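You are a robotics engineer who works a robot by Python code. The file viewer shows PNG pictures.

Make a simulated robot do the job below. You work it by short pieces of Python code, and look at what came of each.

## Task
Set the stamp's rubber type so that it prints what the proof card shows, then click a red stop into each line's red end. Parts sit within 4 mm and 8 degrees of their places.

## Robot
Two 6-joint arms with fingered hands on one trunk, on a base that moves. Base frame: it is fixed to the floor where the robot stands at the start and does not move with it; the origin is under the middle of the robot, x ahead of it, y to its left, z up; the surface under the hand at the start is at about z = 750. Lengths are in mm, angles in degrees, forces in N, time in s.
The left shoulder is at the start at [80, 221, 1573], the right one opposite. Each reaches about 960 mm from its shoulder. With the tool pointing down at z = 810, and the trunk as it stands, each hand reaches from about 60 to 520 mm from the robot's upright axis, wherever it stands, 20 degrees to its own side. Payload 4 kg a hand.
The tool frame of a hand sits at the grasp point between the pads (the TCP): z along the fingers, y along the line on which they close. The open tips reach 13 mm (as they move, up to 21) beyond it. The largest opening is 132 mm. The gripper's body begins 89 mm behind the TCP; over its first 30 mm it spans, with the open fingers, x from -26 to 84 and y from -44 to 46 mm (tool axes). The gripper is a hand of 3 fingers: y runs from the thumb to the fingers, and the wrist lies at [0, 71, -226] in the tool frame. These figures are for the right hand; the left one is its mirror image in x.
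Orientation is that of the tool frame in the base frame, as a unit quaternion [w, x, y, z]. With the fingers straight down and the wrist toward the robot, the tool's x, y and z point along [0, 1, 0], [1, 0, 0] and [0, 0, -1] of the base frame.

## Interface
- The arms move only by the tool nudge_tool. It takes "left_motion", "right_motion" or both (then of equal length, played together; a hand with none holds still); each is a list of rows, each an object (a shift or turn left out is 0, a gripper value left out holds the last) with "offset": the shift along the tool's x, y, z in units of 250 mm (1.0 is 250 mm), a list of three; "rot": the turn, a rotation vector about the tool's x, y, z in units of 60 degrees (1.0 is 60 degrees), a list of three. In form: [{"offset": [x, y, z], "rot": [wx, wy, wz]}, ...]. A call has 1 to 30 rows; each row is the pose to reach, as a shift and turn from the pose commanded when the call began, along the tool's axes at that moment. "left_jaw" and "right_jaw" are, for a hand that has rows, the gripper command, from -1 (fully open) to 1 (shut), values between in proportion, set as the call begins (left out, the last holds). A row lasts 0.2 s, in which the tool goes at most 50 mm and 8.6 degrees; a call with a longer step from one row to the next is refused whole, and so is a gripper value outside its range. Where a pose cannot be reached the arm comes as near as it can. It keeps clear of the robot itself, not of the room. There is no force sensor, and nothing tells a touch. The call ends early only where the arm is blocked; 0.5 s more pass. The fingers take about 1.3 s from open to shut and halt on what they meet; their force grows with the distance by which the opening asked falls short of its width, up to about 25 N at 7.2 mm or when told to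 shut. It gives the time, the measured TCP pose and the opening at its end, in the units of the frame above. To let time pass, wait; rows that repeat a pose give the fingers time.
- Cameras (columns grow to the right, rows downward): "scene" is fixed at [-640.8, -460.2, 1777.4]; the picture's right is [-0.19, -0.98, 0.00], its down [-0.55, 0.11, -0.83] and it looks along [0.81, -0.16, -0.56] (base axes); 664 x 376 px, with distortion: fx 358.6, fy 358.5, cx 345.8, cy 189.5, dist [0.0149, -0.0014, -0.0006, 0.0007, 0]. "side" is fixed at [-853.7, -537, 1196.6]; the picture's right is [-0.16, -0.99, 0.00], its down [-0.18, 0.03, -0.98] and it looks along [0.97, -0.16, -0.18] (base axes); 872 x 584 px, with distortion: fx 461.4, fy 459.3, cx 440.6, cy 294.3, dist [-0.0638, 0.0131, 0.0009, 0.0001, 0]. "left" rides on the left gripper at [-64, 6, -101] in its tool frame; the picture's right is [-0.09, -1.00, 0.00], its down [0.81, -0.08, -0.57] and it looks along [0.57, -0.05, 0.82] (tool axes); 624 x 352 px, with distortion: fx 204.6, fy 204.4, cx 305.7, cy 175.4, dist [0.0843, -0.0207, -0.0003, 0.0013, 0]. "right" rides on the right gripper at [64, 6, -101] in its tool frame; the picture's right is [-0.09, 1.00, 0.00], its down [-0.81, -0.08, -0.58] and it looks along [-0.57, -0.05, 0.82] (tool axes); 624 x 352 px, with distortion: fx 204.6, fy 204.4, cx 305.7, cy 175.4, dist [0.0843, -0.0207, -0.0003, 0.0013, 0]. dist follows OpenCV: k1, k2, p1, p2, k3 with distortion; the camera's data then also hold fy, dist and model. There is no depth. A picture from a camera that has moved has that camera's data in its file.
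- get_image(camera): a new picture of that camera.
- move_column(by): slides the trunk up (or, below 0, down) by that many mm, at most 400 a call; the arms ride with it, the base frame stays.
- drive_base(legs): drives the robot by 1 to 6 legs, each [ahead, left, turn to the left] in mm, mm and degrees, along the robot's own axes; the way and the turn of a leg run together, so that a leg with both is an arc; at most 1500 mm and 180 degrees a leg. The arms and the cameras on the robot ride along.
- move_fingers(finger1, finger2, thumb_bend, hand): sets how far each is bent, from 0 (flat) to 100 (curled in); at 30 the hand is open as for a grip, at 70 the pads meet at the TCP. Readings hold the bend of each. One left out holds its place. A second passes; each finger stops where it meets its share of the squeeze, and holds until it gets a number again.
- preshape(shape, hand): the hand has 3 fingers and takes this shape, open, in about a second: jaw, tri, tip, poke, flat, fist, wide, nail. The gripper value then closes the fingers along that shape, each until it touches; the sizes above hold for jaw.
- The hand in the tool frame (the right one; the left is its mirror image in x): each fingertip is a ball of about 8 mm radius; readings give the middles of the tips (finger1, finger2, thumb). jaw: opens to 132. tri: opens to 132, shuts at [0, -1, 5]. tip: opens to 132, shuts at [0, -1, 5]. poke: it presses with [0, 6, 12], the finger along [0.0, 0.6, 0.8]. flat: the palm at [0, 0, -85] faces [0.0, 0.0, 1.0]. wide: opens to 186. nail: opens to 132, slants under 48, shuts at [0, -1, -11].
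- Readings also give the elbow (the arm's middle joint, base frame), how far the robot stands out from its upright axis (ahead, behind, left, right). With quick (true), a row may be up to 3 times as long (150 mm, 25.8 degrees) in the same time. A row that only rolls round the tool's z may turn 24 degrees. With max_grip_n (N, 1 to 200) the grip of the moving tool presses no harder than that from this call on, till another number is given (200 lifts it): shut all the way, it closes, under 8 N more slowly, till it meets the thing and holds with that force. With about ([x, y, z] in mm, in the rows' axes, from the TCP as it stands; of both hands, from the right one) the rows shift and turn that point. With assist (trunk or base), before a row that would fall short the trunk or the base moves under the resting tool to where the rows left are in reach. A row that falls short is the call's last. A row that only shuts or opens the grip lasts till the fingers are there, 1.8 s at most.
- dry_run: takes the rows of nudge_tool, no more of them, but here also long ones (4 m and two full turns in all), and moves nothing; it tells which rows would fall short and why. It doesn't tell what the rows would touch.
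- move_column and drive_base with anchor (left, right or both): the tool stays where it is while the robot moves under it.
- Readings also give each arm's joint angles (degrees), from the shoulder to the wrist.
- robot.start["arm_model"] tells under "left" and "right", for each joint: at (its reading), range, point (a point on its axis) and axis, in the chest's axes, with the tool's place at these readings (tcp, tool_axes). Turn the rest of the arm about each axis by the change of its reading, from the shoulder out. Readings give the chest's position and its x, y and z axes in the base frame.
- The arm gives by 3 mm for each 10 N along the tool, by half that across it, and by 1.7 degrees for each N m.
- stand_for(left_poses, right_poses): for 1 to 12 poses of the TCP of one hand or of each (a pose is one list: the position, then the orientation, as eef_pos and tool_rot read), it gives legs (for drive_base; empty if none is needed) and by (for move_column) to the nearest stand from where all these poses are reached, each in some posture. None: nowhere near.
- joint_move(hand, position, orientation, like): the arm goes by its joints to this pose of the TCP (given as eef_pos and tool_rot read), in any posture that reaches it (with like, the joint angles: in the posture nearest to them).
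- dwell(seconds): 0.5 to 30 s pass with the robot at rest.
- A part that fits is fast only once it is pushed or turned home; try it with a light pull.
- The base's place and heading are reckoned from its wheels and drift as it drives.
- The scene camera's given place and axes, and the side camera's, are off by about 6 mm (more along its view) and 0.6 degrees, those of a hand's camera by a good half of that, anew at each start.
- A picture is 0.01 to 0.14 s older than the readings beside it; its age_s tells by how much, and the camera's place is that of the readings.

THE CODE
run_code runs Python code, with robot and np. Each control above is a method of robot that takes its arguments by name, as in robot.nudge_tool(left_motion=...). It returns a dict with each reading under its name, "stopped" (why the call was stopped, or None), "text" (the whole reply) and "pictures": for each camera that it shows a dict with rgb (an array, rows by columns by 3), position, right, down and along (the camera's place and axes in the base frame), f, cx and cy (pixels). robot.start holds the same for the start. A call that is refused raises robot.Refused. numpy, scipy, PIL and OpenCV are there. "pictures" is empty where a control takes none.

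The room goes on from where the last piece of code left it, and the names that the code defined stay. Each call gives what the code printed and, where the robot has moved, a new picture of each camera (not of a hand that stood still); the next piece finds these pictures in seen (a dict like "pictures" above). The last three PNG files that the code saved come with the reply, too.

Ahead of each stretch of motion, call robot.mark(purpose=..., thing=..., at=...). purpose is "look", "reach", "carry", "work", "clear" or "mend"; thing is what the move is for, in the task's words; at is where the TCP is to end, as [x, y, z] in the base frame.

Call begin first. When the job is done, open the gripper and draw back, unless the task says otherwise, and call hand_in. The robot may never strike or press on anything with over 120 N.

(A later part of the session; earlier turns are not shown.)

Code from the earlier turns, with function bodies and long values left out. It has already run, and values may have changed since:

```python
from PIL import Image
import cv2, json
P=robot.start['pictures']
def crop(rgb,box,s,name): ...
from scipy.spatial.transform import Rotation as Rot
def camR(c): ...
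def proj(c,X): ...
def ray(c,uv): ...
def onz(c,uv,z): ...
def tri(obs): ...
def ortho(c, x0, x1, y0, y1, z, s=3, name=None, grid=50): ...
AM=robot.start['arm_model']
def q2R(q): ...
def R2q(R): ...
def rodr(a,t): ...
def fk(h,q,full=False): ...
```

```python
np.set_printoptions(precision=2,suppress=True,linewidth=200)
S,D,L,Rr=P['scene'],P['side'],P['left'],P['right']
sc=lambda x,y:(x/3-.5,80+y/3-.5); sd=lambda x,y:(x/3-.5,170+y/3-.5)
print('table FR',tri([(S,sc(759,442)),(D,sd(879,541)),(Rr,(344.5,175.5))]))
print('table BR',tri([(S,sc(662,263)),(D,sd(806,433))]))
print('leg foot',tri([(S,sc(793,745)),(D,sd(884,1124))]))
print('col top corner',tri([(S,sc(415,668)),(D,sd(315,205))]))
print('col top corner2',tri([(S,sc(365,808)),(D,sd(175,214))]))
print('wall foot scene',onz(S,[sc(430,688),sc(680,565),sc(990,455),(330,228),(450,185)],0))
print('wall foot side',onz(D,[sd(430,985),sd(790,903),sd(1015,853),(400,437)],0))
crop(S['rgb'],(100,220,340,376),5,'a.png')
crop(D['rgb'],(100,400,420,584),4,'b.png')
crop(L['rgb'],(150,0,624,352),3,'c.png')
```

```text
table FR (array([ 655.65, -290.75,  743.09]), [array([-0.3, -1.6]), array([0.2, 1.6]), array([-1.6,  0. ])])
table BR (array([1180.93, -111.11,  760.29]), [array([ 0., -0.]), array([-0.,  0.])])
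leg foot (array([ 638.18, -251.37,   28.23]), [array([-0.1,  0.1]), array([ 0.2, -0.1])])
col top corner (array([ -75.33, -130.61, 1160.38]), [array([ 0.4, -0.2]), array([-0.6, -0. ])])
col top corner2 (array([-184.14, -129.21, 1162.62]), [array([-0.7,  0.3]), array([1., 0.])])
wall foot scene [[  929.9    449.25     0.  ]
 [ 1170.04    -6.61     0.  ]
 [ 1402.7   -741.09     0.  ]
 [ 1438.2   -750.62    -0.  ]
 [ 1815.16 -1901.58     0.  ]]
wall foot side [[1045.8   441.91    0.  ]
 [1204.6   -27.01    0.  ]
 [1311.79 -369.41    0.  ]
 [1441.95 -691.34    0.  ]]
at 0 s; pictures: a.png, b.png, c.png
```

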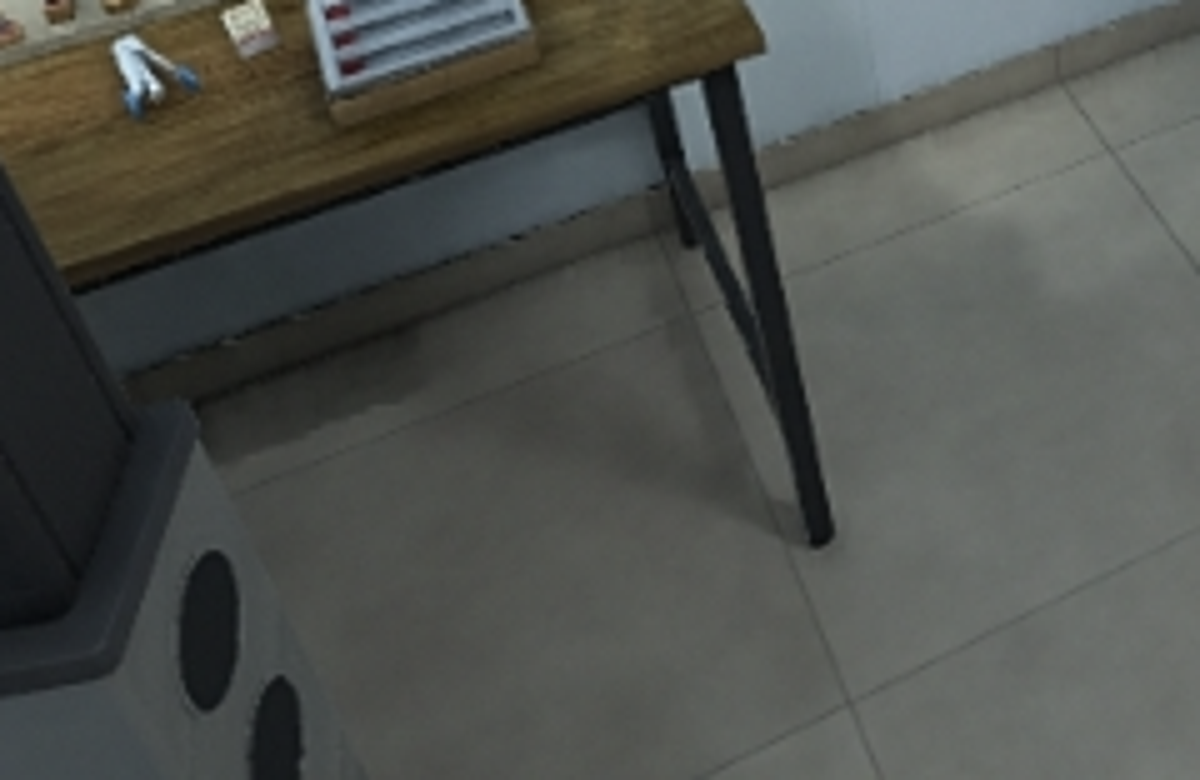

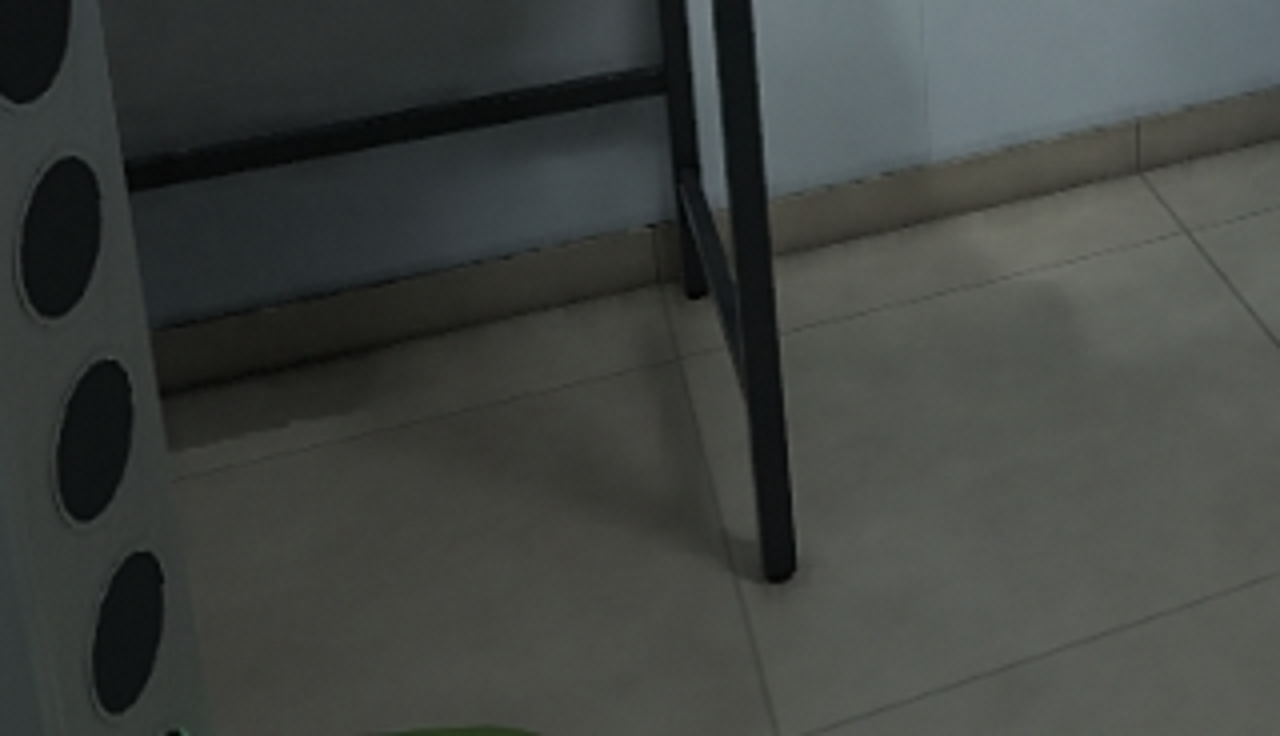

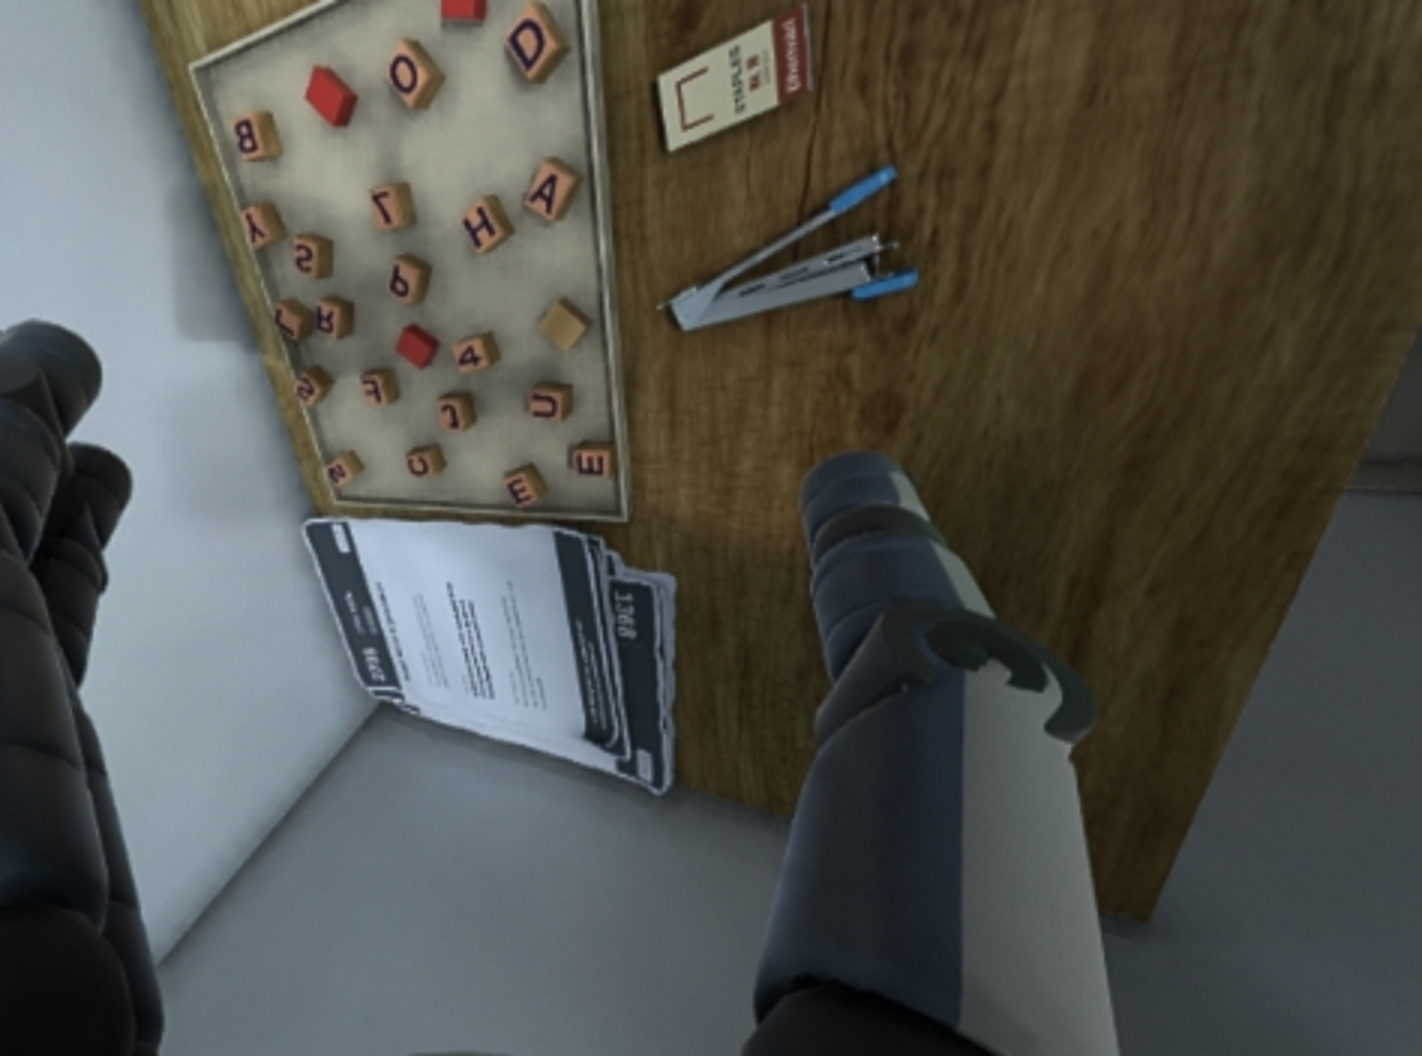

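```python
TH=np.radians(18.5); Ut=np.array([np.cos(TH),np.sin(TH),0]); Vt=np.array([-np.sin(TH),np.cos(TH),0])
uv_=lambda X:np.stack([np.asarray(X)@Ut,np.asarray(X)@Vt,np.asarray(X)[...,2]],-1)
print('FR',uv_(onz(Rr,[(344.5,175.5)],750)),uv_(onz(S,[sc(759,442),sc(662,263)],750)))
print('FL, back edge',uv_(onz(L,[(150+1148/3,922/3),(150+1420/3,335/3),(150+143/3,2/3),(150+312/3,505/3)],750)))
print('wall foot',uv_(onz(S,[(140,301),(232,267),(312,237)],0)))
print('corner line dirs',uv_(L['position']),uv_(ray(L,[(150+378/3,703/3),(150+165/3,962/3)])))
print('tray',uv_(onz(L,[(150+190/3,66/3),(150+335/3,500/3),(150+627/3,520/3)],760)))
Rz=lambda a:rodr([0,0,1.],np.radians(a)); Ry=lambda a:rodr([0,1.,0],np.radians(a)); Rx=lambda a:rodr([1.,0,0],np.radians(a))
Z0={}
for h in ('left','right'):
    p,R,pts,axs=fk(h,[0]*7,True); u,s,vt=np.linalg.svd(R); R=u@vt
    Z0[h]=dict(S=pts[1],E=pts[3],W=pts[5],T=R,w=R.T@(pts[5]-p))
print(Z0['left']['w'],Z0['right']['w'])
LIM=np.array(AM['left']['range'])
def wrap(a): return (a+180)%360-180
def ik(h,p,R):
    # chest frame; returns list of (q, margin)
    z=Z0[h]; sg=1 if h=='left' else -1
    W=p+R@z['w']; d=W-z['S']; a1=np.degrees(np.arctan2(d[1],d[0])); r=np.hypot(d[0],d[1])
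    if abs(a1)>107: a1=wrap(a1+180); r=-r
    e=z['E']-z['S']; f=z['W']-z['E']; L1=np.hypot(e[0],e[2]); L2=np.hypot(f[0],f[2])
    b1=np.arctan2(e[0],-e[2]); b2=np.arctan2(f[0],-f[2]); Dd=np.hypot(r,d[2])
    c=(Dd**2-L1**2-L2**2)/(2*L1*L2)
    if abs(c)>1: return []
    g=np.arccos(c); A=np.arctan2(r,-d[2])-np.arctan2(L2*np.sin(g),L1+L2*np.cos(g))
    q2=np.degrees(A-b1); q4=np.degrees(g+b1-b2)
    M=(Rz(a1)@Ry(-(q2+q4))).T@R@z['T'].T
    out=[]
    for s6 in (1,-1):
        b=s6*np.arccos(np.clip(M[2,2],-1,1))
        a5=np.degrees(np.arctan2(s6*M[1,2],s6*M[0,2])); a7=np.degrees(np.arctan2(s6*M[2,1],-s6*M[2,0]))
        q=np.array([sg*a1,q2,0,q4,sg*a5,-np.degrees(b),sg*a7])
        m=np.minimum(q-LIM[:,0],LIM[:,1]-q); m[2]=99; m[3]=min(m[3],q4-22)
        out.append((q,m.min()))
    return out
for h in ('left','right'):
    q=robot.start[h+'_joint angles']; print(q,ik(h,*fk(h,q)))
def Rdown(psi): # y_tool at angle psi
    return Rz(psi)@np.array([[0,1,0],[1,0,0],[0,0,-1.]])
def scan(h,sh,pt):
    # sh shoulder (u,v,z) with heading 0
    s='';s2=''
    for psi in range(-180,180,10):
        sol=ik(h,np.array(pt)-np.array(sh)+Z0[h]['S'],Rdown(psi))
        s+='.' if not sol else ('#' if sol[0][1]>4 else '-'); s2+='.' if not sol else ('#' if sol[1][1]>4 else '-')
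    return s+'  '+s2
for sh in [(520,120,1450),(520,120,1550),(600,120,1500),(600,120,1570),(560,-300,1500)]:
    print(sh)
    for pt in [(660,-210,790),(730,-210,790),(850,-150,765),(850,110,765),(1055,-100,765),(1055,100,765)]:
        print('  ',pt,scan('left',sh,pt))
```

```text
FR [[ 532.86 -479.89  750.  ]] [[ 509.69 -479.89  750.  ]
 [1103.25 -482.58  750.  ]]
FL, back edge [[ 532.78  394.91  750.  ]
 [ 527.49   41.72  750.  ]
 [1127.11 -229.94  750.  ]
 [1131.8   143.13  750.  ]]
wall foot [[ 1095.01   140.71     0.  ]
 [ 1095.65  -413.22     0.  ]
 [ 1101.08 -1005.34    -0.  ]]
corner line dirs [ 699.67  -68.97 1133.1 ] [[ 0.58  0.63 -0.52]
 [ 0.67  0.73 -0.16]]
tray [[1093.29 -187.72  760.  ]
 [1089.35  130.8   760.  ]
 [ 821.09  133.19  760.  ]]
[  -0.04   70.65 -225.64] [   0.07   70.66 -225.58]
[0.0, 36.6, 0.0, 56.7, 0.0, -104.5, 0.0] [(array([   0.  ,   36.6 ,    0.  ,   56.7 ,    0.  , -104.5 ,    0.01]), np.float64(10.501382179585178)), (array([   0.  ,   36.6 ,    0.  ,   56.7 , -180.  ,  104.5 , -179.99]), np.float64(-15.999394325606318))]
[-9.5, 39.9, 0.0, 36.8, 6.8, -116.0, 10.3] [(array([  -9.49,   39.9 ,    0.  ,   36.79,    6.79, -116.  ,   10.28]), np.float64(-0.9999673622462524)), (array([  -9.49,   39.9 ,    0.  ,   36.79, -173.21,  116.  , -169.72]), np.float64(-9.214877514980344))]
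(520, 120, 1450)
   (660, -210, 790) ######------------###########-######  ######------------##########----####
   (730, -210, 790) #######-----------############-#####  #######-----------###########----###
   (850, -150, 765) ###########-------##############-###  ###########-------#############---##
   (850, 110, 765) -############----------#############  --###########----------############-
   (1055, -100, 765) ####-......................-######-#  ####-......................-#####---
   (1055, 100, 765) -#########-...............-#########  --########-...............-########-
(520, 120, 1550)
   (660, -210, 790) #############################-######  ########--------#############--#####
   (730, -210, 790) ##############################-#####  #########-------#############---####
   (850, -150, 765) #######-..............##########-###  #######-..............##########--##
   (850, 110, 765) -###################################  -#############--------#############-
   (1055, -100, 765) ....................................  ....................................
   (1055, 100, 765) ....................................  ....................................
(600, 120, 1500)
   (660, -210, 790) #######-------##############-#######  #######-------#############---######
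   (730, -210, 790) ########-------##############-######  ########-------#############---#####
   (850, -150, 765) ###############################-####  ##########-------#############---###
   (850, 110, 765) -###############-----###############  -#############--------#############-
   (1055, -100, 765) ######-..................-#######-##  ######-..................-#######--#
   (1055, 100, 765) -############-........-#############  --###########-........-############-
(600, 120, 1570)
   (660, -210, 790) ############################-#######  #######-------#############---######
   (730, -210, 790) #############################-######  ########-------##############--#####
   (850, -150, 765) #########--......-#############-####  #########--......-#############--###
   (850, 110, 765) -###################################  -#############--------##############
   (1055, -100, 765) ....................................  ....................................
   (1055, 100, 765) -#####-.......................-#####  -#####-.......................-#####
(560, -300, 1500)
   (660, -210, 790) ####-##############-------##########  ####-#############---------#########
   (730, -210, 790) ###-#############---------##########  ##--#############---------##########
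   (850, -150, 765) ###-################---#############  ##---#############-------###########
   (850, 110, 765) #####--########..................###  #####--########..................###
   (1055, -100, 765) ##-######.......................-###  #---#####.......................-###
   (1055, 100, 765) ....................................  ....................................
at 0 s; pictures: none, as the robot has not moved
```

```python
RT=Rz(np.degrees(TH))   # table->base
def T2B(p): return np.asarray(p,float)@RT.T
def B2T(p): return np.asarray(p,float)@RT
def orthoT(c,x0,x1,y0,y1,z,s=3,name=None,grid=50):
    c2=dict(c)
    for k in ('position','right','down','along'): c2[k]=B2T(c[k])
    return ortho(c2,x0,x1,y0,y1,z,s,name,grid)
orthoT(L,800,1120,-200,150,772,3.6,'a.png')
orthoT(S,560,1140,-400,150,775,2.2,'b.png')
for z in (200,250,300,350): print(z,onz(Rr,[(110,68),(0,84),(196,88),(208,70),(150,97),(65,76)],z)[:,:2].round().tolist())
crop(Rr['rgb'],(0,0,312,176),4,'c.png')
import glob; print([f for f in glob.glob('/usr/**/*.ttf',recursive=True)][:40])
```

```text
200 [[-112.0, -128.0], [-543.0, -148.0], [163.0, -213.0], [232.0, -156.0], [-27.0, -233.0], [-287.0, -142.0]]
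250 [[-70.0, -124.0], [-477.0, -143.0], [188.0, -204.0], [254.0, -150.0], [10.0, -223.0], [-235.0, -137.0]]
300 [[-29.0, -120.0], [-410.0, -138.0], [214.0, -195.0], [275.0, -145.0], [46.0, -213.0], [-184.0, -132.0]]
350 [[13.0, -116.0], [-344.0, -133.0], [240.0, -186.0], [297.0, -139.0], [83.0, -203.0], [-132.0, -127.0]]
[]
at 0 s; pictures: a.png, b.png, c.png
```

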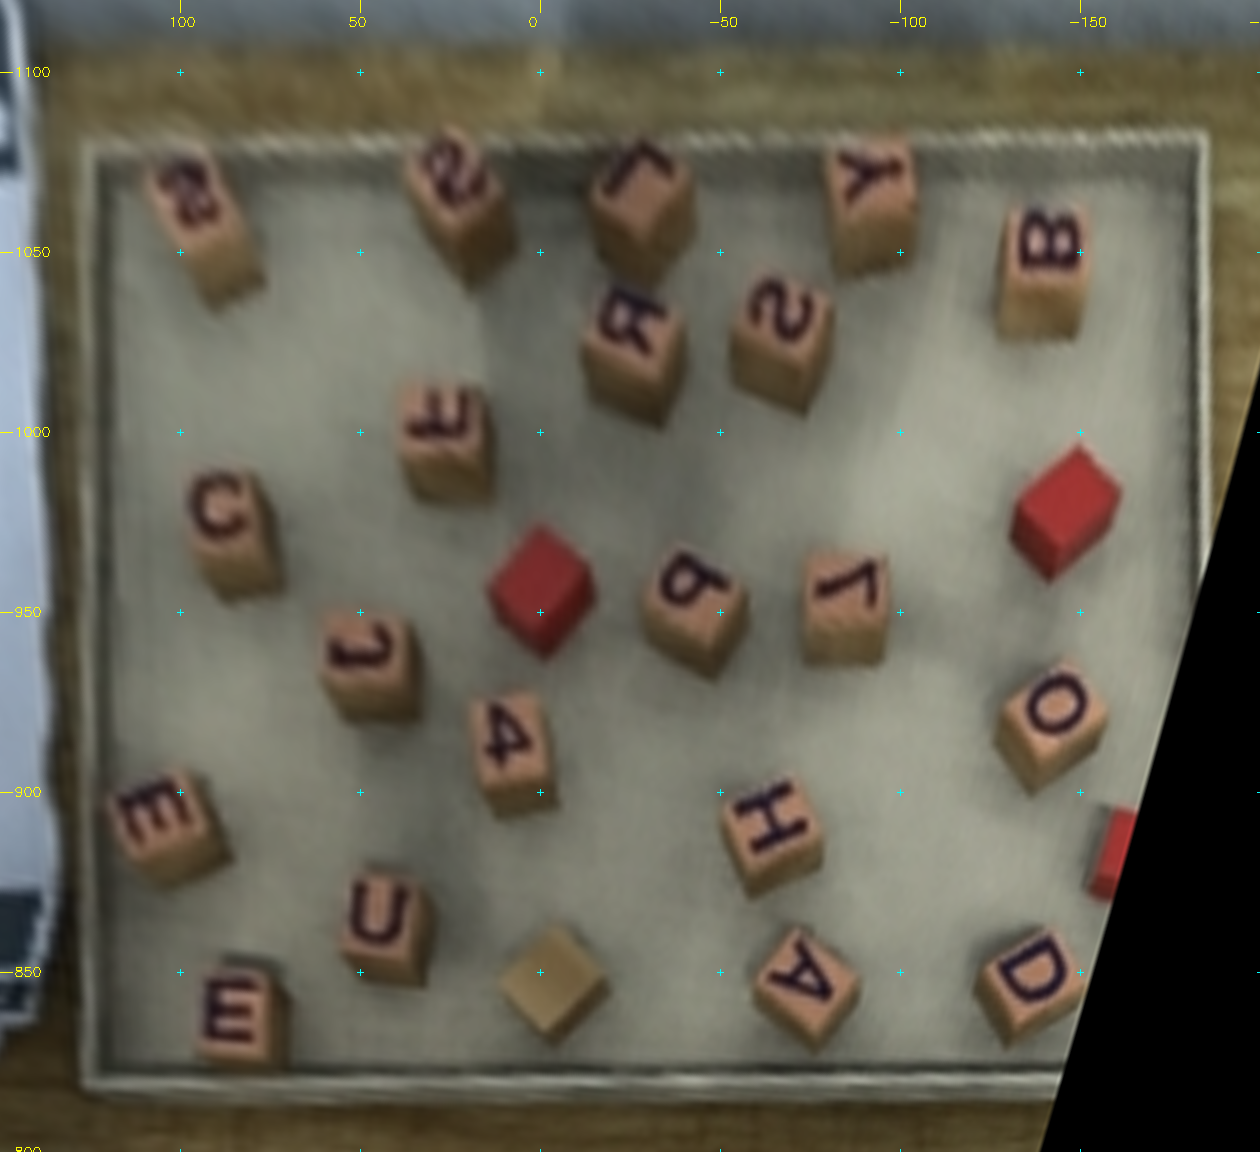

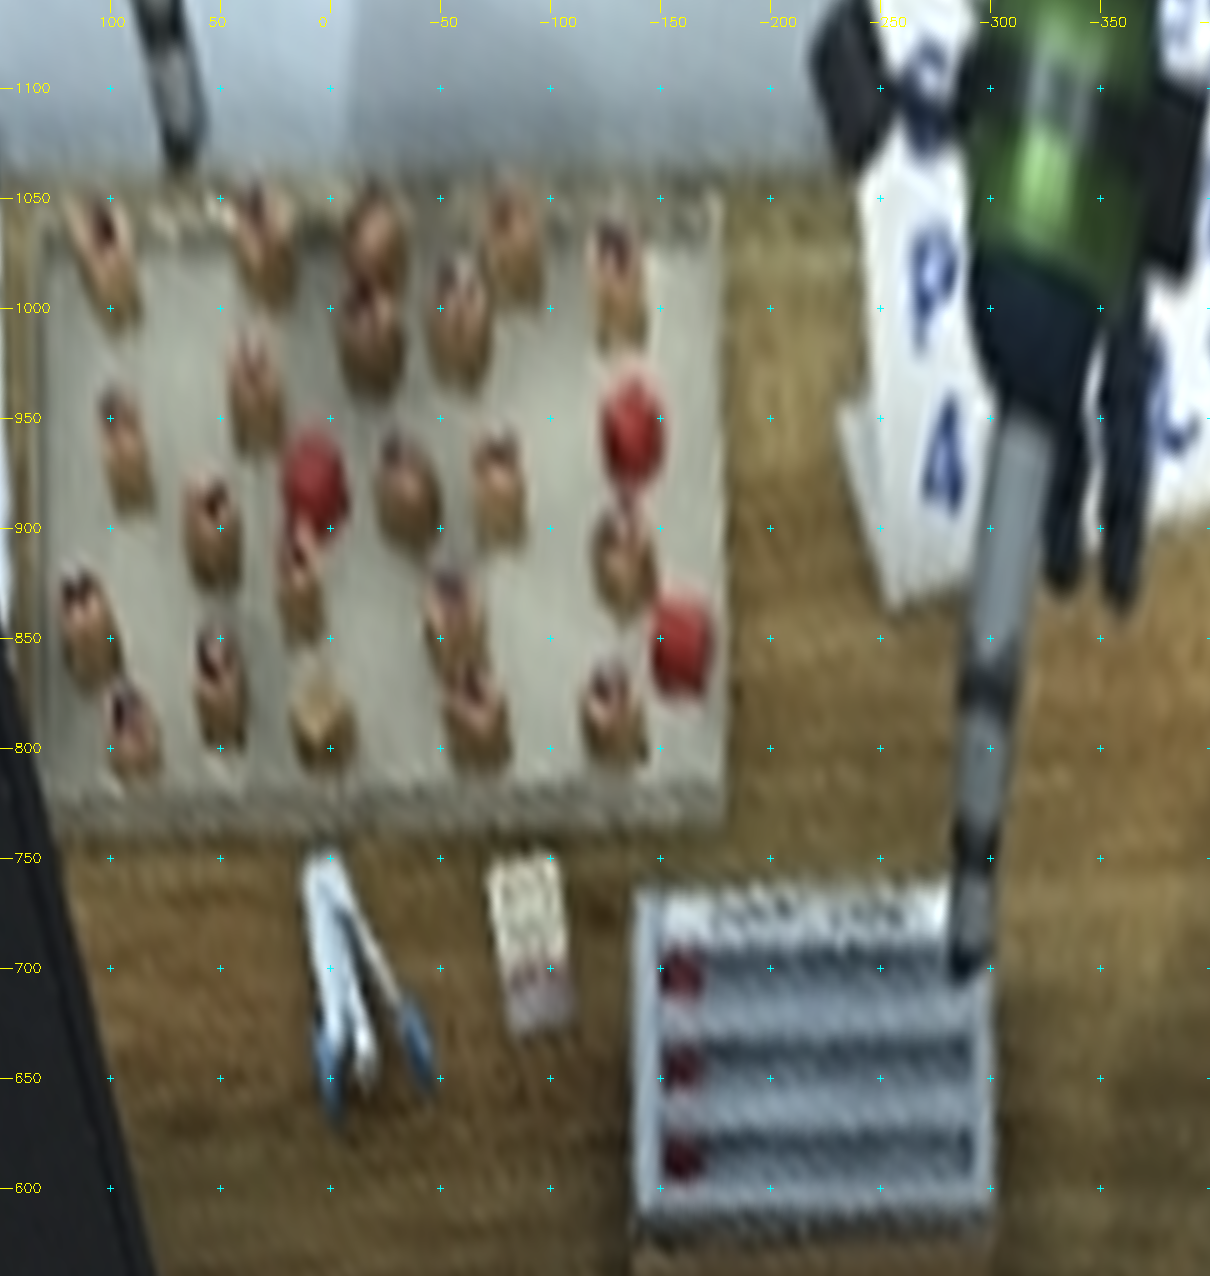

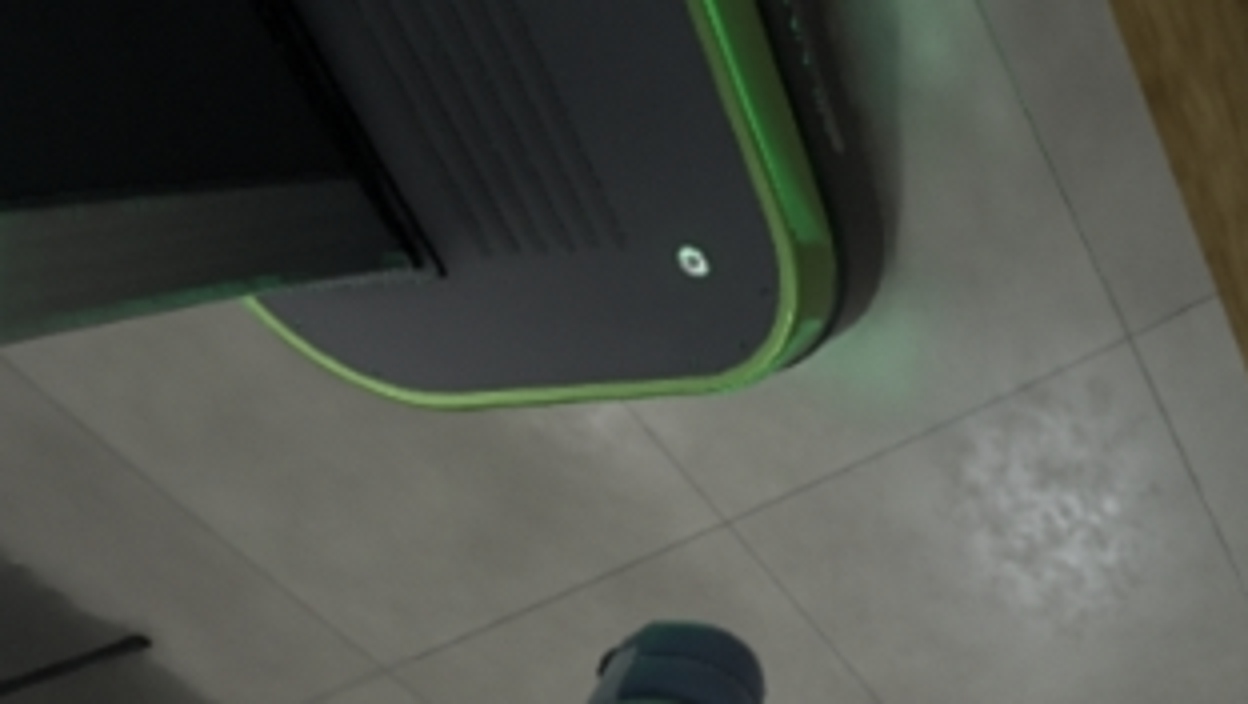

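```python
rough={'C':(975,88,10),'H':(890,-64,112),'O':(922,-143,35),'R':(1026,-25,68),'E1':(838,85,-90),'E2':(891,105,110),'S1':(1028,-67,-20),'S2':(1065,24,50),'S3':(1060,95,15),
'P':(955,-42,150),'A':(849,-73,130),'D':(849,-136,35),'4':(912,8,95),'J':(936,48,90),'U':(863,43,-5),'L':(1065,-27,50),'Y':(1066,-91,100),'sp':(849,-3,40),'r1':(961,0,45),'r2':(980,-148,-45),'r3':(885,-165,80)}
def marg(h,sh,hd,pt,psi):
    p=Rz(-hd)@(np.array(pt,float)-np.array(sh))+Z0[h]['S']
    s=ik(h,p,Rdown(psi-hd))
    return (-50,None) if not s else (s[0][1],s[0][0])
def wallok(pt,psi):
    c=np.cos(np.radians(psi)); cc=np.cos(np.radians(psi-90))
    return max(pt[0]+71*c+58, pt[0]+64*cc+26)<1128
res=[]
for su in range(540,700,20):
  for sv in range(20,220,30):
    for sz in range(1440,1590,20):
        sh=(su,sv,sz); hd=-25
        m=[]
        for k,(u,v,a) in rough.items():
            m.append(max([marg('left',sh,hd,(u,v,778),p)[0] if wallok((u,v),p) else -60 for p in (a,a+180)]))
        m2=min(marg('left',sh,hd,(u,v,z),p)[0] for u in (630,720) for v in (-160,-290) for z in (800,850) for p in (0,180))
        res.append((min(min(m),m2),min(m),m2,sh))
res.sort(key=lambda r:-r[0])
for r in res[:15]: print(np.round(r[:3],1),r[3])
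```

```text
[-60.  -60.  -13.7] (540, 20, 1440)
[-60.  -60.  -10.7] (540, 20, 1460)
[-60.  -60.   -7.8] (540, 20, 1480)
[-60.  -60.   -4.8] (540, 20, 1500)
[-60.  -60.   -1.8] (540, 20, 1520)
[-60.  -60.    1.3] (540, 20, 1540)
[-60.  -60.    4.4] (540, 20, 1560)
[-60.  -60.    7.6] (540, 20, 1580)
[-60.  -60.  -11.7] (540, 50, 1440)
[-60.  -60.   -8.8] (540, 50, 1460)
[-60. -60.  -6.] (540, 50, 1480)
[-60. -60.  -3.] (540, 50, 1500)
[-60. -60.  -0.] (540, 50, 1520)
[-60. -60.   3.] (540, 50, 1540)
[-60.  -60.    6.1] (540, 50, 1560)
at 0 s; pictures: none, as the robot has not moved
```

```python
def Rg(psi,tilt=0,pitch=0): return Rdown(psi)@Ry(tilt)@Rx(pitch)
def marg(h,sh,hd,pt,R):
    p=Rz(-hd)@(np.array(pt,float)-np.array(sh))+Z0[h]['S']
    s=ik(h,p,Rz(-hd)@R)
    return (-50,None) if not s else (s[0][1],s[0][0])
def wallc(pt,R):
    return 1133-max(pt[0]+(R@[0,71,-226])[0]+58, pt[0]+(R@[-64,6,-101])[0]+26)
res=[]
for su in range(520,700,20):
  for sv in range(20,220,30):
    for sz in range(1440,1590,20):
        sh=(su,sv,sz); hd=-25
        m=[]
        for k,(u,v,a) in rough.items():
            m.append(max([marg('left',sh,hd,(u,v,778),Rg(p,t))[0] if wallc((u,v),Rg(p,t))>10 else -60 for p in (a,a+180) for t in ((0,-8,8) if k=='Y' else (0,))]))
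        m2=[min(marg('left',sh,hd,(u,v,z),Rg(p))[0] for u in (630,720) for v in (-160,-290) for z in (800,850)) for p in (0,180)]
        res.append((min(min(m),min(m2)),min(m),m2[0],m2[1],sh,list(rough)[int(np.argmin(m))]))
res.sort(key=lambda r:-r[0])
for r in res[:15]: print(np.round(r[:4],1),r[4:])
res.sort(key=lambda r:-min(r[1],r[3]))
for r in res[:15]: print(np.round(r[:4],1),r[4:])
```

```text
[ 7.6  7.6 13.1 12.2] ((680, 200, 1480), 'r2')
[ 6.4  6.4 18.  16.8] ((680, 110, 1540), 'A')
[ 4.8  4.8  7.4 23.3] ((620, 20, 1540), 'S3')
[ 4.7  4.7 10.5  9.6] ((680, 200, 1460), 'r2')
[ 4.3  4.3 13.1 16.5] ((660, 110, 1520), 'S1')
[ 3.8  3.8 20.3  8.2] ((680, 20, 1580), 'S3')
[ 3.7  3.7 14.6 13.6] ((680, 170, 1500), 'A')
[ 3.7  3.7 12.4 17.9] ((640, 20, 1560), 'Y')
[ 3.7  3.7 14.8 12.8] ((660, 20, 1560), 'S3')
[ 3.6  3.6  9.6 17.9] ((640, 20, 1540), 'S3')
[ 3.6  3.6  4.6 20.8] ((620, 20, 1520), 'S3')
[ 3.  3. 12. 11.] ((680, 170, 1480), 'A')
[ 2.8  2.8 16.2 15.2] ((680, 140, 1520), 'A')
[ 2.6  4.6  2.6 24.3] ((600, 20, 1520), 'S3')
[ 2.6  2.6 15.3 14.1] ((680, 110, 1520), 'A')
[ 7.6  7.6 13.1 12.2] ((680, 200, 1480), 'r2')
[ 6.4  6.4 18.  16.8] ((680, 110, 1540), 'A')
[ 4.8  4.8  7.4 23.3] ((620, 20, 1540), 'S3')
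[ 4.7  4.7 10.5  9.6] ((680, 200, 1460), 'r2')
[ 2.6  4.6  2.6 24.3] ((600, 20, 1520), 'S3')
[-2.   4.4 -2.  24.1] ((580, 20, 1500), 'S3')
[ 4.3  4.3 13.1 16.5] ((660, 110, 1520), 'S1')
[ 3.8  3.8 20.3  8.2] ((680, 20, 1580), 'S3')
[ 3.7  3.7 14.6 13.6] ((680, 170, 1500), 'A')
[ 3.7  3.7 12.4 17.9] ((640, 20, 1560), 'Y')
[ 3.7  3.7 14.8 12.8] ((660, 20, 1560), 'S3')
[ 3.6  3.6  9.6 17.9] ((640, 20, 1540), 'S3')
[ 3.6  3.6  4.6 20.8] ((620, 20, 1520), 'S3')
[-6.5  3.5 -6.5 23.9] ((560, 20, 1480), 'C')
[-0.2  3.5 -0.2 21.7] ((600, 20, 1500), 'S3')
at 0 s; pictures: none, as the robot has not moved
```

```python
def mkrows(p0,R0,poses):
    return [{'offset':[float(x) for x in R0.T@(np.asarray(p)-p0)/250],'rot':[float(x) for x in np.degrees(Rot.from_matrix(R0.T@R).as_rotvec())/60]} for p,R in poses]
st=robot.start
p0=np.array(st['left_eef_pos']);R0=q2R(st['left_tool_rot'])
def emu(sh,hd,pt,R):
    return Rz(-hd)@(np.array(pt,float)-np.array(sh))+Z0['left']['S']+np.array(st['chest position']), Rz(-hd)@R
for hd in (-20,-30):
  sh=(660,110,1520)
  seq=[((850,-50,850),0),((850,-50,850),-60),((850,-50,850),-120),((800,-100,850),-180),((720,-160,800),-180),((720,-290,800),-180),((630,-290,800),-180),((630,-160,800),-180)]
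  r=robot.dry_run(left_motion=mkrows(p0,R0,[emu(sh,hd,p,Rg(a)) for p,a in seq])); print(hd,r['text'])
  seq=[((850,-50,850),0),((720,-160,800),0),((720,-290,800),0),((630,-290,800),0),((630,-160,800),0)]
  r=robot.dry_run(left_motion=mkrows(p0,R0,[emu(sh,hd,p,Rg(a)) for p,a in seq])); print(hd,r['text'])
print(r.keys())
```

```text
-20 left hand would fall short: row 1, 2, 3 (row 1: joint 5 at its end (1 is at the shoulder); short by 322.0 mm and 25.0 degrees; another posture of the arm reaches the last pose; with assist the robot looks for a place from which the rows are in reach)
left fingertips at the last pose, as now bent (base frame): [[69.0, -57.0, 849.0], [78.0, -80.0, 849.0], [214.0, -17.0, 850.0]]
-20 left hand would fall short: row 1, 2 (row 1: joint 5 at its end (1 is at the shoulder); short by 322.0 mm and 25.0 degrees; another posture of the arm reaches the last pose; with assist the robot looks for a place from which the rows are in reach)
left fingertips at the last pose, as now bent (base frame): [[217.0, -29.0, 849.0], [208.0, -6.0, 849.0], [73.0, -69.0, 850.0]]
-30 left hand would fall short: row 1, 2, 3 (row 1: joint 5 at its end (1 is at the shoulder); short by 304.0 mm and 30.0 degrees; another posture of the arm reaches the last pose; with assist the robot looks for a place from which the rows are in reach)
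left fingertips at the last pose, as now bent (base frame): [[118.0, -54.0, 849.0], [130.0, -75.0, 849.0], [253.0, 10.0, 850.0]]
-30 left hand would fall short: row 1, 2 (row 1: joint 5 at its end (1 is at the shoulder); short by 304.0 mm and 30.0 degrees; another posture of the arm reaches the last pose; with assist the robot looks for a place from which the rows are in reach)
left fingertips at the last pose, as now bent (base frame): [[258.0, -1.0, 849.0], [246.0, 20.0, 849.0], [123.0, -65.0, 850.0]]
dict_keys(['stopped', 'text', 'left hand would fall short', 'left fingertips at the last pose, as now bent (base frame)', 'pictures'])
at 0 s; pictures: scene, side
```

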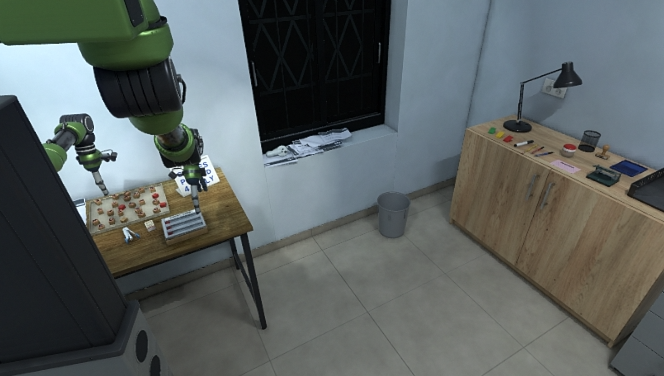

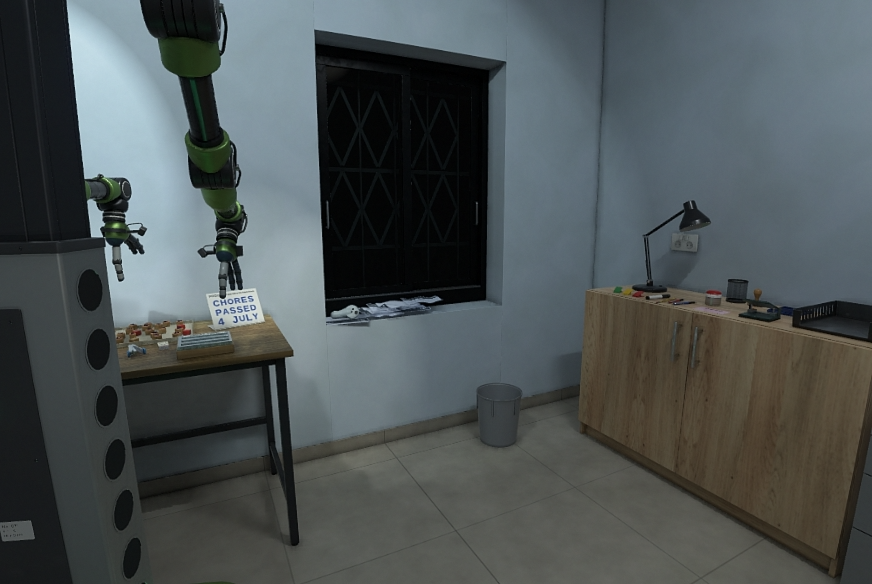

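```python
from scipy.spatial.transform import Slerp
from scipy.ndimage import gaussian_filter1d
ST=dict(robot.start); LOG=[]
def upd(r):
    for k,v in r.items():
        if k not in('pictures',): ST[k]=v
    if r.get('stopped'): print('STOPPED:',r['stopped'])
    return r
def pose(h): return B2T(ST[h+'_eef_pos']), RT.T@q2R(ST[h+'_tool_rot'])
def ypr(R,near=-70):
    # R = Rdown(psi)@Ry(t)@Rx(p)
    M=Rdown(0).T@R; a,t,p=Rot.from_matrix(M).as_euler('ZYX',degrees=True); a=-a
    return np.array([near+wrap(a-near),t,p])
def state(h,near=-70):
    p,R=pose(h); return np.r_[p,ypr(R,near)]
def path(wps,v=45,w=8.0,n=None,blend=25,ease=True):
    # wps: rows of (u,v,z,psi,tilt,pitch[,speed]); rounded corners, eased ends
    W=np.array([list(x[:6]) for x in wps],float); sp=[x[6] if len(x)>6 else v for x in wps]
    seg=[max(np.linalg.norm(W[i+1,:3]-W[i,:3])/sp[i+1],np.linalg.norm(W[i+1,3:]-W[i,3:])/w,1e-3) for i in range(len(W)-1)]
    t=np.r_[0,np.cumsum(seg)]; T=t[-1]
    sig=0.55 if ease else 0.01; pad=2*sig
    tt=np.linspace(-pad-3,T+pad+3,2000); X=np.stack([np.interp(tt,t,W[:,k]) for k in range(6)],1)
    X=gaussian_filter1d(X,max(sig/(tt[1]-tt[0]),.1),axis=0,mode='nearest')
    N=n or max(1,int(np.ceil(T+pad*1.0)))
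    ts=np.linspace(-pad*.5,T+pad*.5,N+1)[1:]
    out=np.stack([np.interp(ts,tt,X[:,k]) for k in range(6)],1); out[-1]=W[-1]
    return out
def chestT():
    return B2T(ST['chest position']), RT.T@np.array(ST['chest axes']).T
def check(h,X,ch=None):
    c,C=ch or chestT(); ms=[];qs=[]
    for x in X:
        s=ik(h,C.T@(x[:3]-c),C.T@Rg(*x[3:6]))
        ms.append(s[0][1] if s else -99); qs.append(s[0][0] if s else np.full(7,np.nan))
    return np.array(ms),np.array(qs)
def rowsof(h,X):
    p,R=pose(h); return mkrows(p,R,[(x[:3],Rg(*x[3:6])) for x in X])
print(state('left'),state('right'))
# planned stand
HD=-30; AX=np.array([485,-44,0.]); ZC=1520
h0=ST['robot x, y, heading'][2]-18.5; a0=B2T([ST['robot x, y, heading'][0],ST['robot x, y, heading'][1],0])
def pre(x,dz=53): # pose before the drive that becomes x after it
    p=a0+Rz(h0-HD)@(np.array(x[:3],float)-AX)+[0,0,dz]; return np.r_[p,x[3]+h0-HD,x[4],x[5]]
tl=pre((890,-10,890,-120,0,0)); tr=pre((660,-440,865,-180,0,0)); print(tl,tr)
sl,sr=state('left'),state('right')
ml=(sl+tl)/2; ml[5]=sl[5]*.8; ml[2]-=10
XL=path([sl,ml,tl],n=22); XR=path([sr,tr],n=22)
for h,X in(('left',XL),('right',XR)):
    m,q=check(h,X); print(m.round()); print(q[-1])
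print(robot.dry_run(left_motion=rowsof('left',XL),right_motion=rowsof('right',XR))['text'])
```

```text
[ 760.19  -21.73 1042.8   -18.5     0.    -28.66] [ 528.61 -306.36  965.5   -18.5     0.08    0.08]
[ 392.63  112.23  943.   -108.3     0.      0.  ] [ 254.61 -355.48  918.   -168.3     0.      0.  ]
[10.  9.  7.  6.  5.  4.  4.  4.  5.  5.  5.  5.  6.  6.  7.  8.  9. 11. 12. 14. 16. 16.]
[-13.14 -17.78   0.   108.13 -39.51 -98.7  -79.83]
[-1. -2. -3. -3. -2. -1.  1.  3.  6.  9. 12. 16. 19. 23. 27. 31. 36. 40. 43. 41. 40. 39.]
[ 18.27 -23.11   0.   107.75  34.   -60.04 120.64]
right hand would fall short: row 1, 2, 3, 4, 5, 6, 7, 8, 9, 10, 11, 12 (row 1: joint 5 at its end (1 is at the shoulder); short by 5.0 mm and 2.0 degrees; another posture of the arm reaches the last pose; with assist the robot looks for a place from which the rows are in reach)
left fingertips at the last pose, as now bent (base frame): [[324.0, 157.0, 938.0], [348.0, 157.0, 938.0], [335.0, 306.0, 939.0]]
right fingertips at the last pose, as now bent (base frame): [[295.0, -304.0, 914.0], [282.0, -283.0, 914.0], [417.0, -219.0, 915.0]]
at 0 s; pictures: scene, side
```

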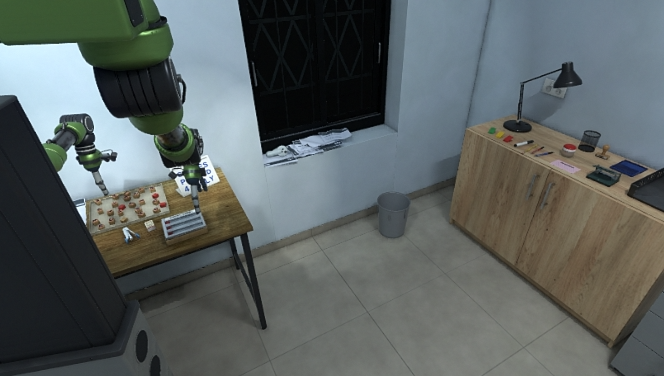

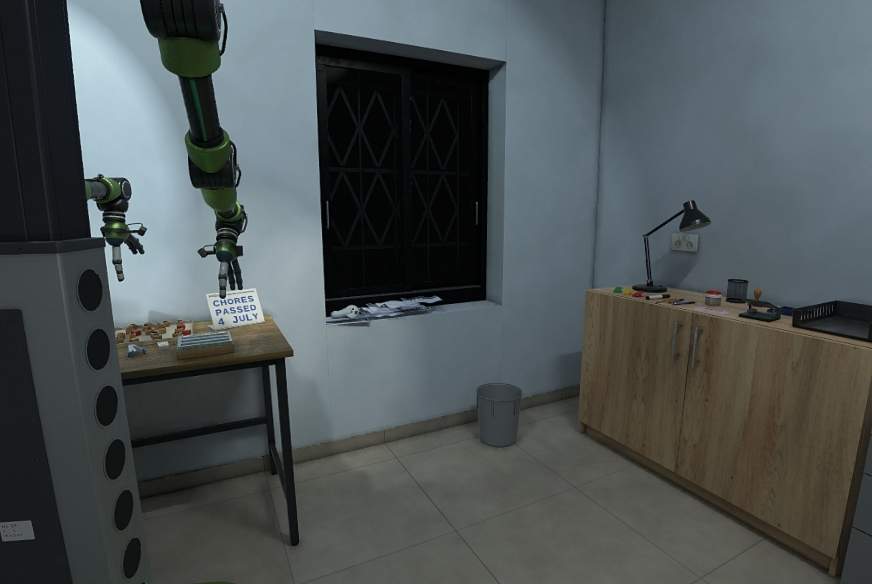

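```python
mr=sr+(tr-sr)*.2; mr[5]=-14
XR=path([sr,mr,tr],n=23); XL=path([sl,ml,tl],n=23)
m,q=check('right',XR); print(m.round())
d=robot.dry_run(left_motion=rowsof('left',XL),right_motion=rowsof('right',XR)); print(d['text'])
if 'would fall short' not in d['text']:
    robot.mark(purpose='reach',thing='rubber type in the tray (arms drawn in for the drive to the table)',at=[float(x) for x in T2B(tl[:3])])
    r=upd(robot.nudge_tool(left_motion=rowsof('left',XL),right_motion=rowsof('right',XR))); print(r['text']); print(state('left'),state('right'))
```

```text
[-1. -2. -1.  0.  3.  4.  6.  7.  9. 11. 14. 16. 19. 22. 25. 29. 32. 36. 40. 42. 41. 40. 39.]
right hand would fall short: row 1, 2, 3, 4, 5, 6, 7, 8, 9 (row 1: joint 5 at its end (1 is at the shoulder); short by 5.0 mm and 3.0 degrees; another posture of the arm reaches the last pose; with assist the robot looks for a place from which the rows are in reach)
left fingertips at the last pose, as now bent (base frame): [[324.0, 157.0, 938.0], [348.0, 157.0, 938.0], [335.0, 306.0, 939.0]]
right fingertips at the last pose, as now bent (base frame): [[295.0, -304.0, 914.0], [282.0, -283.0, 914.0], [417.0, -219.0, 915.0]]
at 0 s; pictures: scene, side
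```

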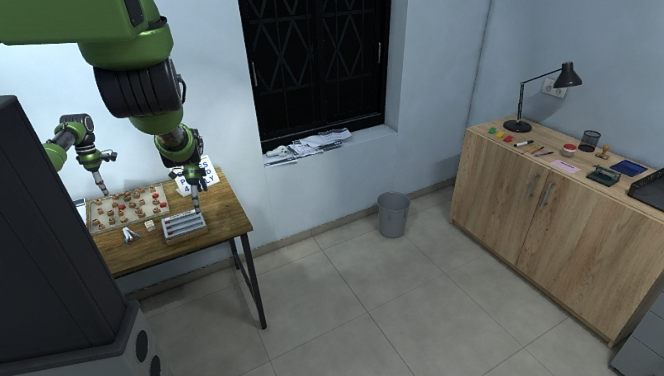

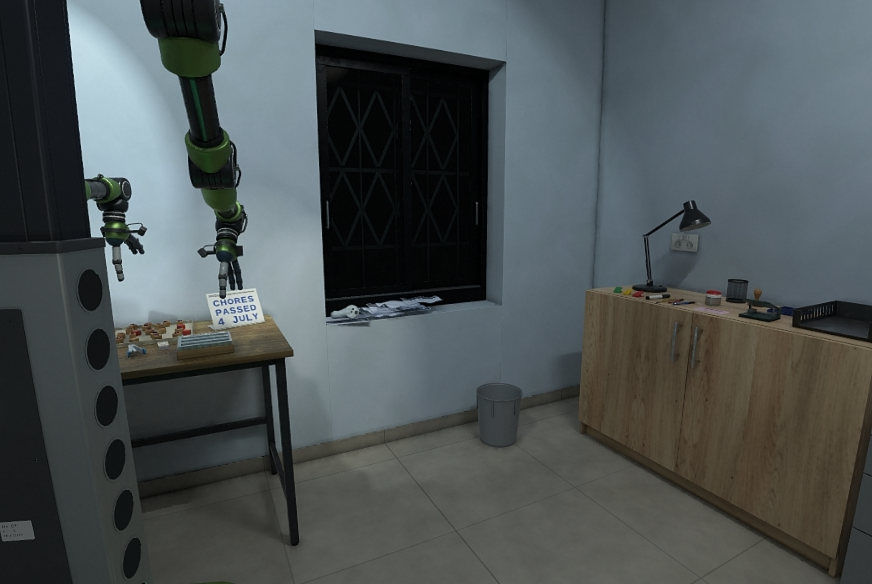

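```python
best=None
for dz,dpsi,pit,du in [(-70,-30,-8,0),(-80,-35,-12,-10),(-60,-20,-20,20),(-80,-40,0,0)]:
    mr=sr+np.array([du,-10,dz,dpsi,0,pit])
    XR=path([sr,mr,tr],n=23,ease=False); m,q=check('right',XR)
    d=robot.dry_run(right_motion=rowsof('right',XR)); print(m.round()[:12],d['text'][:200])
```

```text
[ 5.  9.  9.  7.  9. 19. 18. 18. 18. 19. 20. 22.] every row is in reach
right fingertips at the last pose, as now bent (base frame): [[295.0, -304.0, 914.0], [282.0, -283.0, 914.0], [417.0, -219.0, 915.0]]
[ 4.  7. 11. 15. 18. 20. 21. 21. 21. 22. 23. 24.] every row is in reach
right fingertips at the last pose, as now bent (base frame): [[295.0, -304.0, 914.0], [282.0, -283.0, 914.0], [417.0, -219.0, 915.0]]
[ 5.  9. 15. 22. 21. 20. 19. 19. 19. 20. 21. 23.] every row is in reach
right fingertips at the last pose, as now bent (base frame): [[295.0, -304.0, 914.0], [282.0, -283.0, 914.0], [417.0, -219.0, 915.0]]
[  5.  -6. -99. -99. -99. -99. -99.  13.  20.  20.  21.  23.] right hand would fall short: row 4, 5, 6 (row 4: the arm is stretched; short by 14.0 mm and 7.0 degrees; another posture of the arm reaches the last pose; with assist the robot looks for a place from
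at 0 s; pictures: scene, side
```

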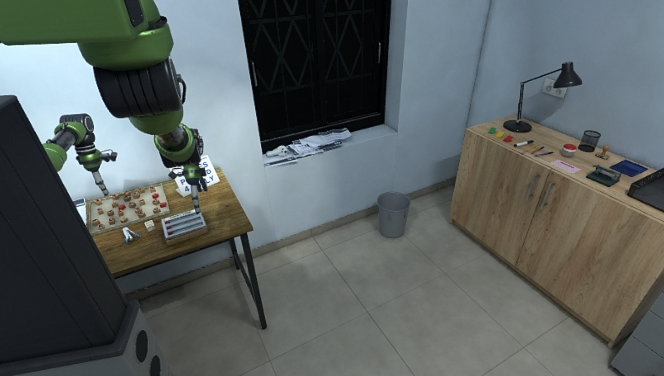

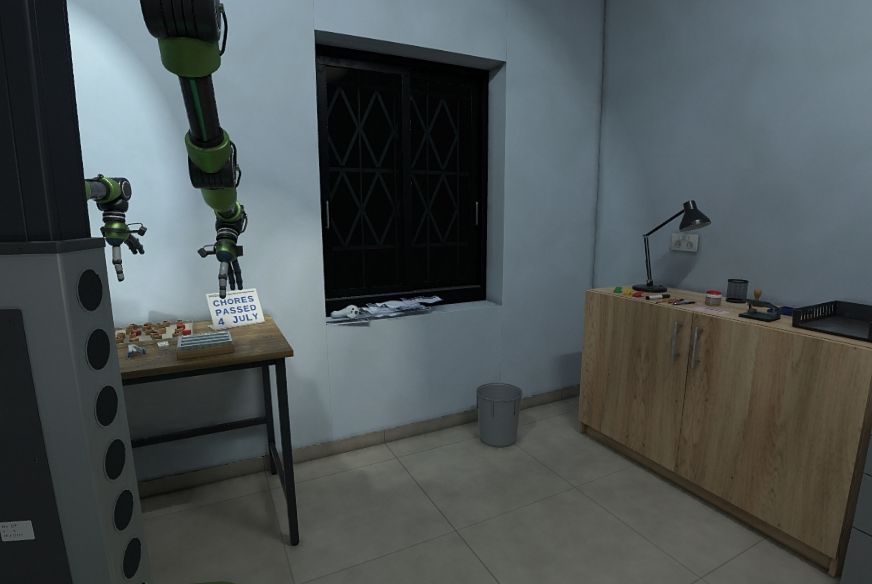

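```python
mr=sr+np.array([-10,-10,-65,-28,0,-12])
XR=path([sr,mr,tr],n=22,ease=False); XL=path([sl,ml,tl],n=22)
d=robot.dry_run(left_motion=rowsof('left',XL),right_motion=rowsof('right',XR)); print(d['text'][:200])
if 'would fall short' not in d['text']:
    robot.mark(purpose='reach',thing='rubber type in the tray',at=[float(x) for x in T2B(tl[:3]-[0,0,53])])
    r=upd(robot.nudge_tool(left_motion=rowsof('left',XL),right_motion=rowsof('right',XR))); print(r['text']); print(state('left'),state('right'))
    print({k:v['rgb'].shape for k,v in r['pictures'].items()})
    r=upd(robot.move_column(by=float(ZC-ST['chest position'][2]))); print(r['text']); print(state('left'),state('right'))
```

```text
every row is in reach
left fingertips at the last pose, as now bent (base frame): [[324.0, 157.0, 938.0], [348.0, 157.0, 938.0], [335.0, 306.0, 939.0]]
right fingertips at the last pose, as now bent (
clock: 5.0
left_eef_pos: [336.4, 232.3, 943.7]
left_tool_rot: [-0.001, 1.0, 0.002, 0.001]
left_grip_width: 131.8
left_shape: jaw
left_bend: [30.0, 30.0, 30.0]
left_fingertips: [[-11.6, 73.9, 5.2], [11.7, 74.4, 5.1], [0.4, -74.7, 3.8]]
left_joint angles: [-13.3, -17.9, 0.0, 108.4, -39.3, -98.9, -79.8]
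left_elbow: [0.9, 238.5, 1205.5]
right_eef_pos: [352.9, -256.4, 919.4]
right_tool_rot: [-0.001, 0.868, -0.496, -0.002]
right_grip_width: 131.9
right_shape: jaw
right_bend: [30.0, 30.0, 30.0]
right_fingertips: [[12.4, 73.4, 5.0], [-12.5, 74.2, 5.1], [-0.1, -75.2, 4.1]]
right_joint angles: [18.7, -23.3, 0.0, 108.1, 34.0, -60.9, 120.5]
right_elbow: [-25.8, -185.1, 1213.5]
left joints allow a turn about the tool's z of: [80.0, -30.0]
right joints allow a turn about the tool's z of: [30.0, -80.0]
trunk travel left (down, up): [-825.0, 15.0]
robot x, y, heading: [3.8, -2.1, 0.2]
stands out: [432.0, 290.0, 318.0, 356.0]
chest position: [0.6, 0.6, 1572.9]
chest axes: [[1.0, 0.0, -0.0002], [0.0, 1.0, -0.0002], [0.0002, 0.0002, 1.0]]
[ 392.73  113.55  943.7  -108.27    0.11    0.11] [ 253.31 -355.13  919.4  -167.99   -0.26   -0.01]
{}
clock: 5.9
left_eef_pos: [337.7, 231.3, 909.4]
left_tool_rot: [-0.001, 1.0, 0.002, 0.001]
left_grip_width: 131.8
left_shape: jaw
left_bend: [30.0, 30.0, 30.0]
left_fingertips: [[-11.6, 73.9, 5.2], [11.7, 74.4, 5.1], [0.4, -74.7, 3.8]]
left_joint angles: [-13.3, -17.9, 0.0, 108.5, -39.4, -99.0, -79.8]
left_elbow: [4.2, 240.5, 1168.9]
right_eef_pos: [353.3, -255.8, 885.5]
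right_tool_rot: [0.0, 0.868, -0.496, -0.002]
right_grip_width: 131.9
right_shape: jaw
right_bend: [30.0, 30.0, 30.0]
right_fingertips: [[12.4, 73.4, 5.0], [-12.5, 74.2, 5.1], [-0.1, -75.2, 4.1]]
right_joint angles: [18.6, -23.4, 0.0, 108.4, 33.8, -60.9, 120.7]
right_elbow: [-28.5, -184.7, 1180.2]
right hand out of reach, approached as far as the arm can: row 1 (row 1: the arm would meet the robot's body; short by 18.0 mm and 0.0 degrees)
trunk travel left (down, up): [-790.0, 50.0]
robot x, y, heading: [3.8, -2.1, 0.2]
stands out: [433.0, 290.0, 318.0, 356.0]
chest position: [1.7, -0.1, 1538.0]
chest axes: [[1.0, 0.0, -0.001], [0.0, 1.0, 0.0], [0.001, 0.0, 1.0]]
[ 393.64  112.19  909.4  -108.27    0.11    0.11] [ 253.88 -354.68  885.5  -167.99   -0.2    -0.11]
at 6 s; pictures: scene, right, left, side
```

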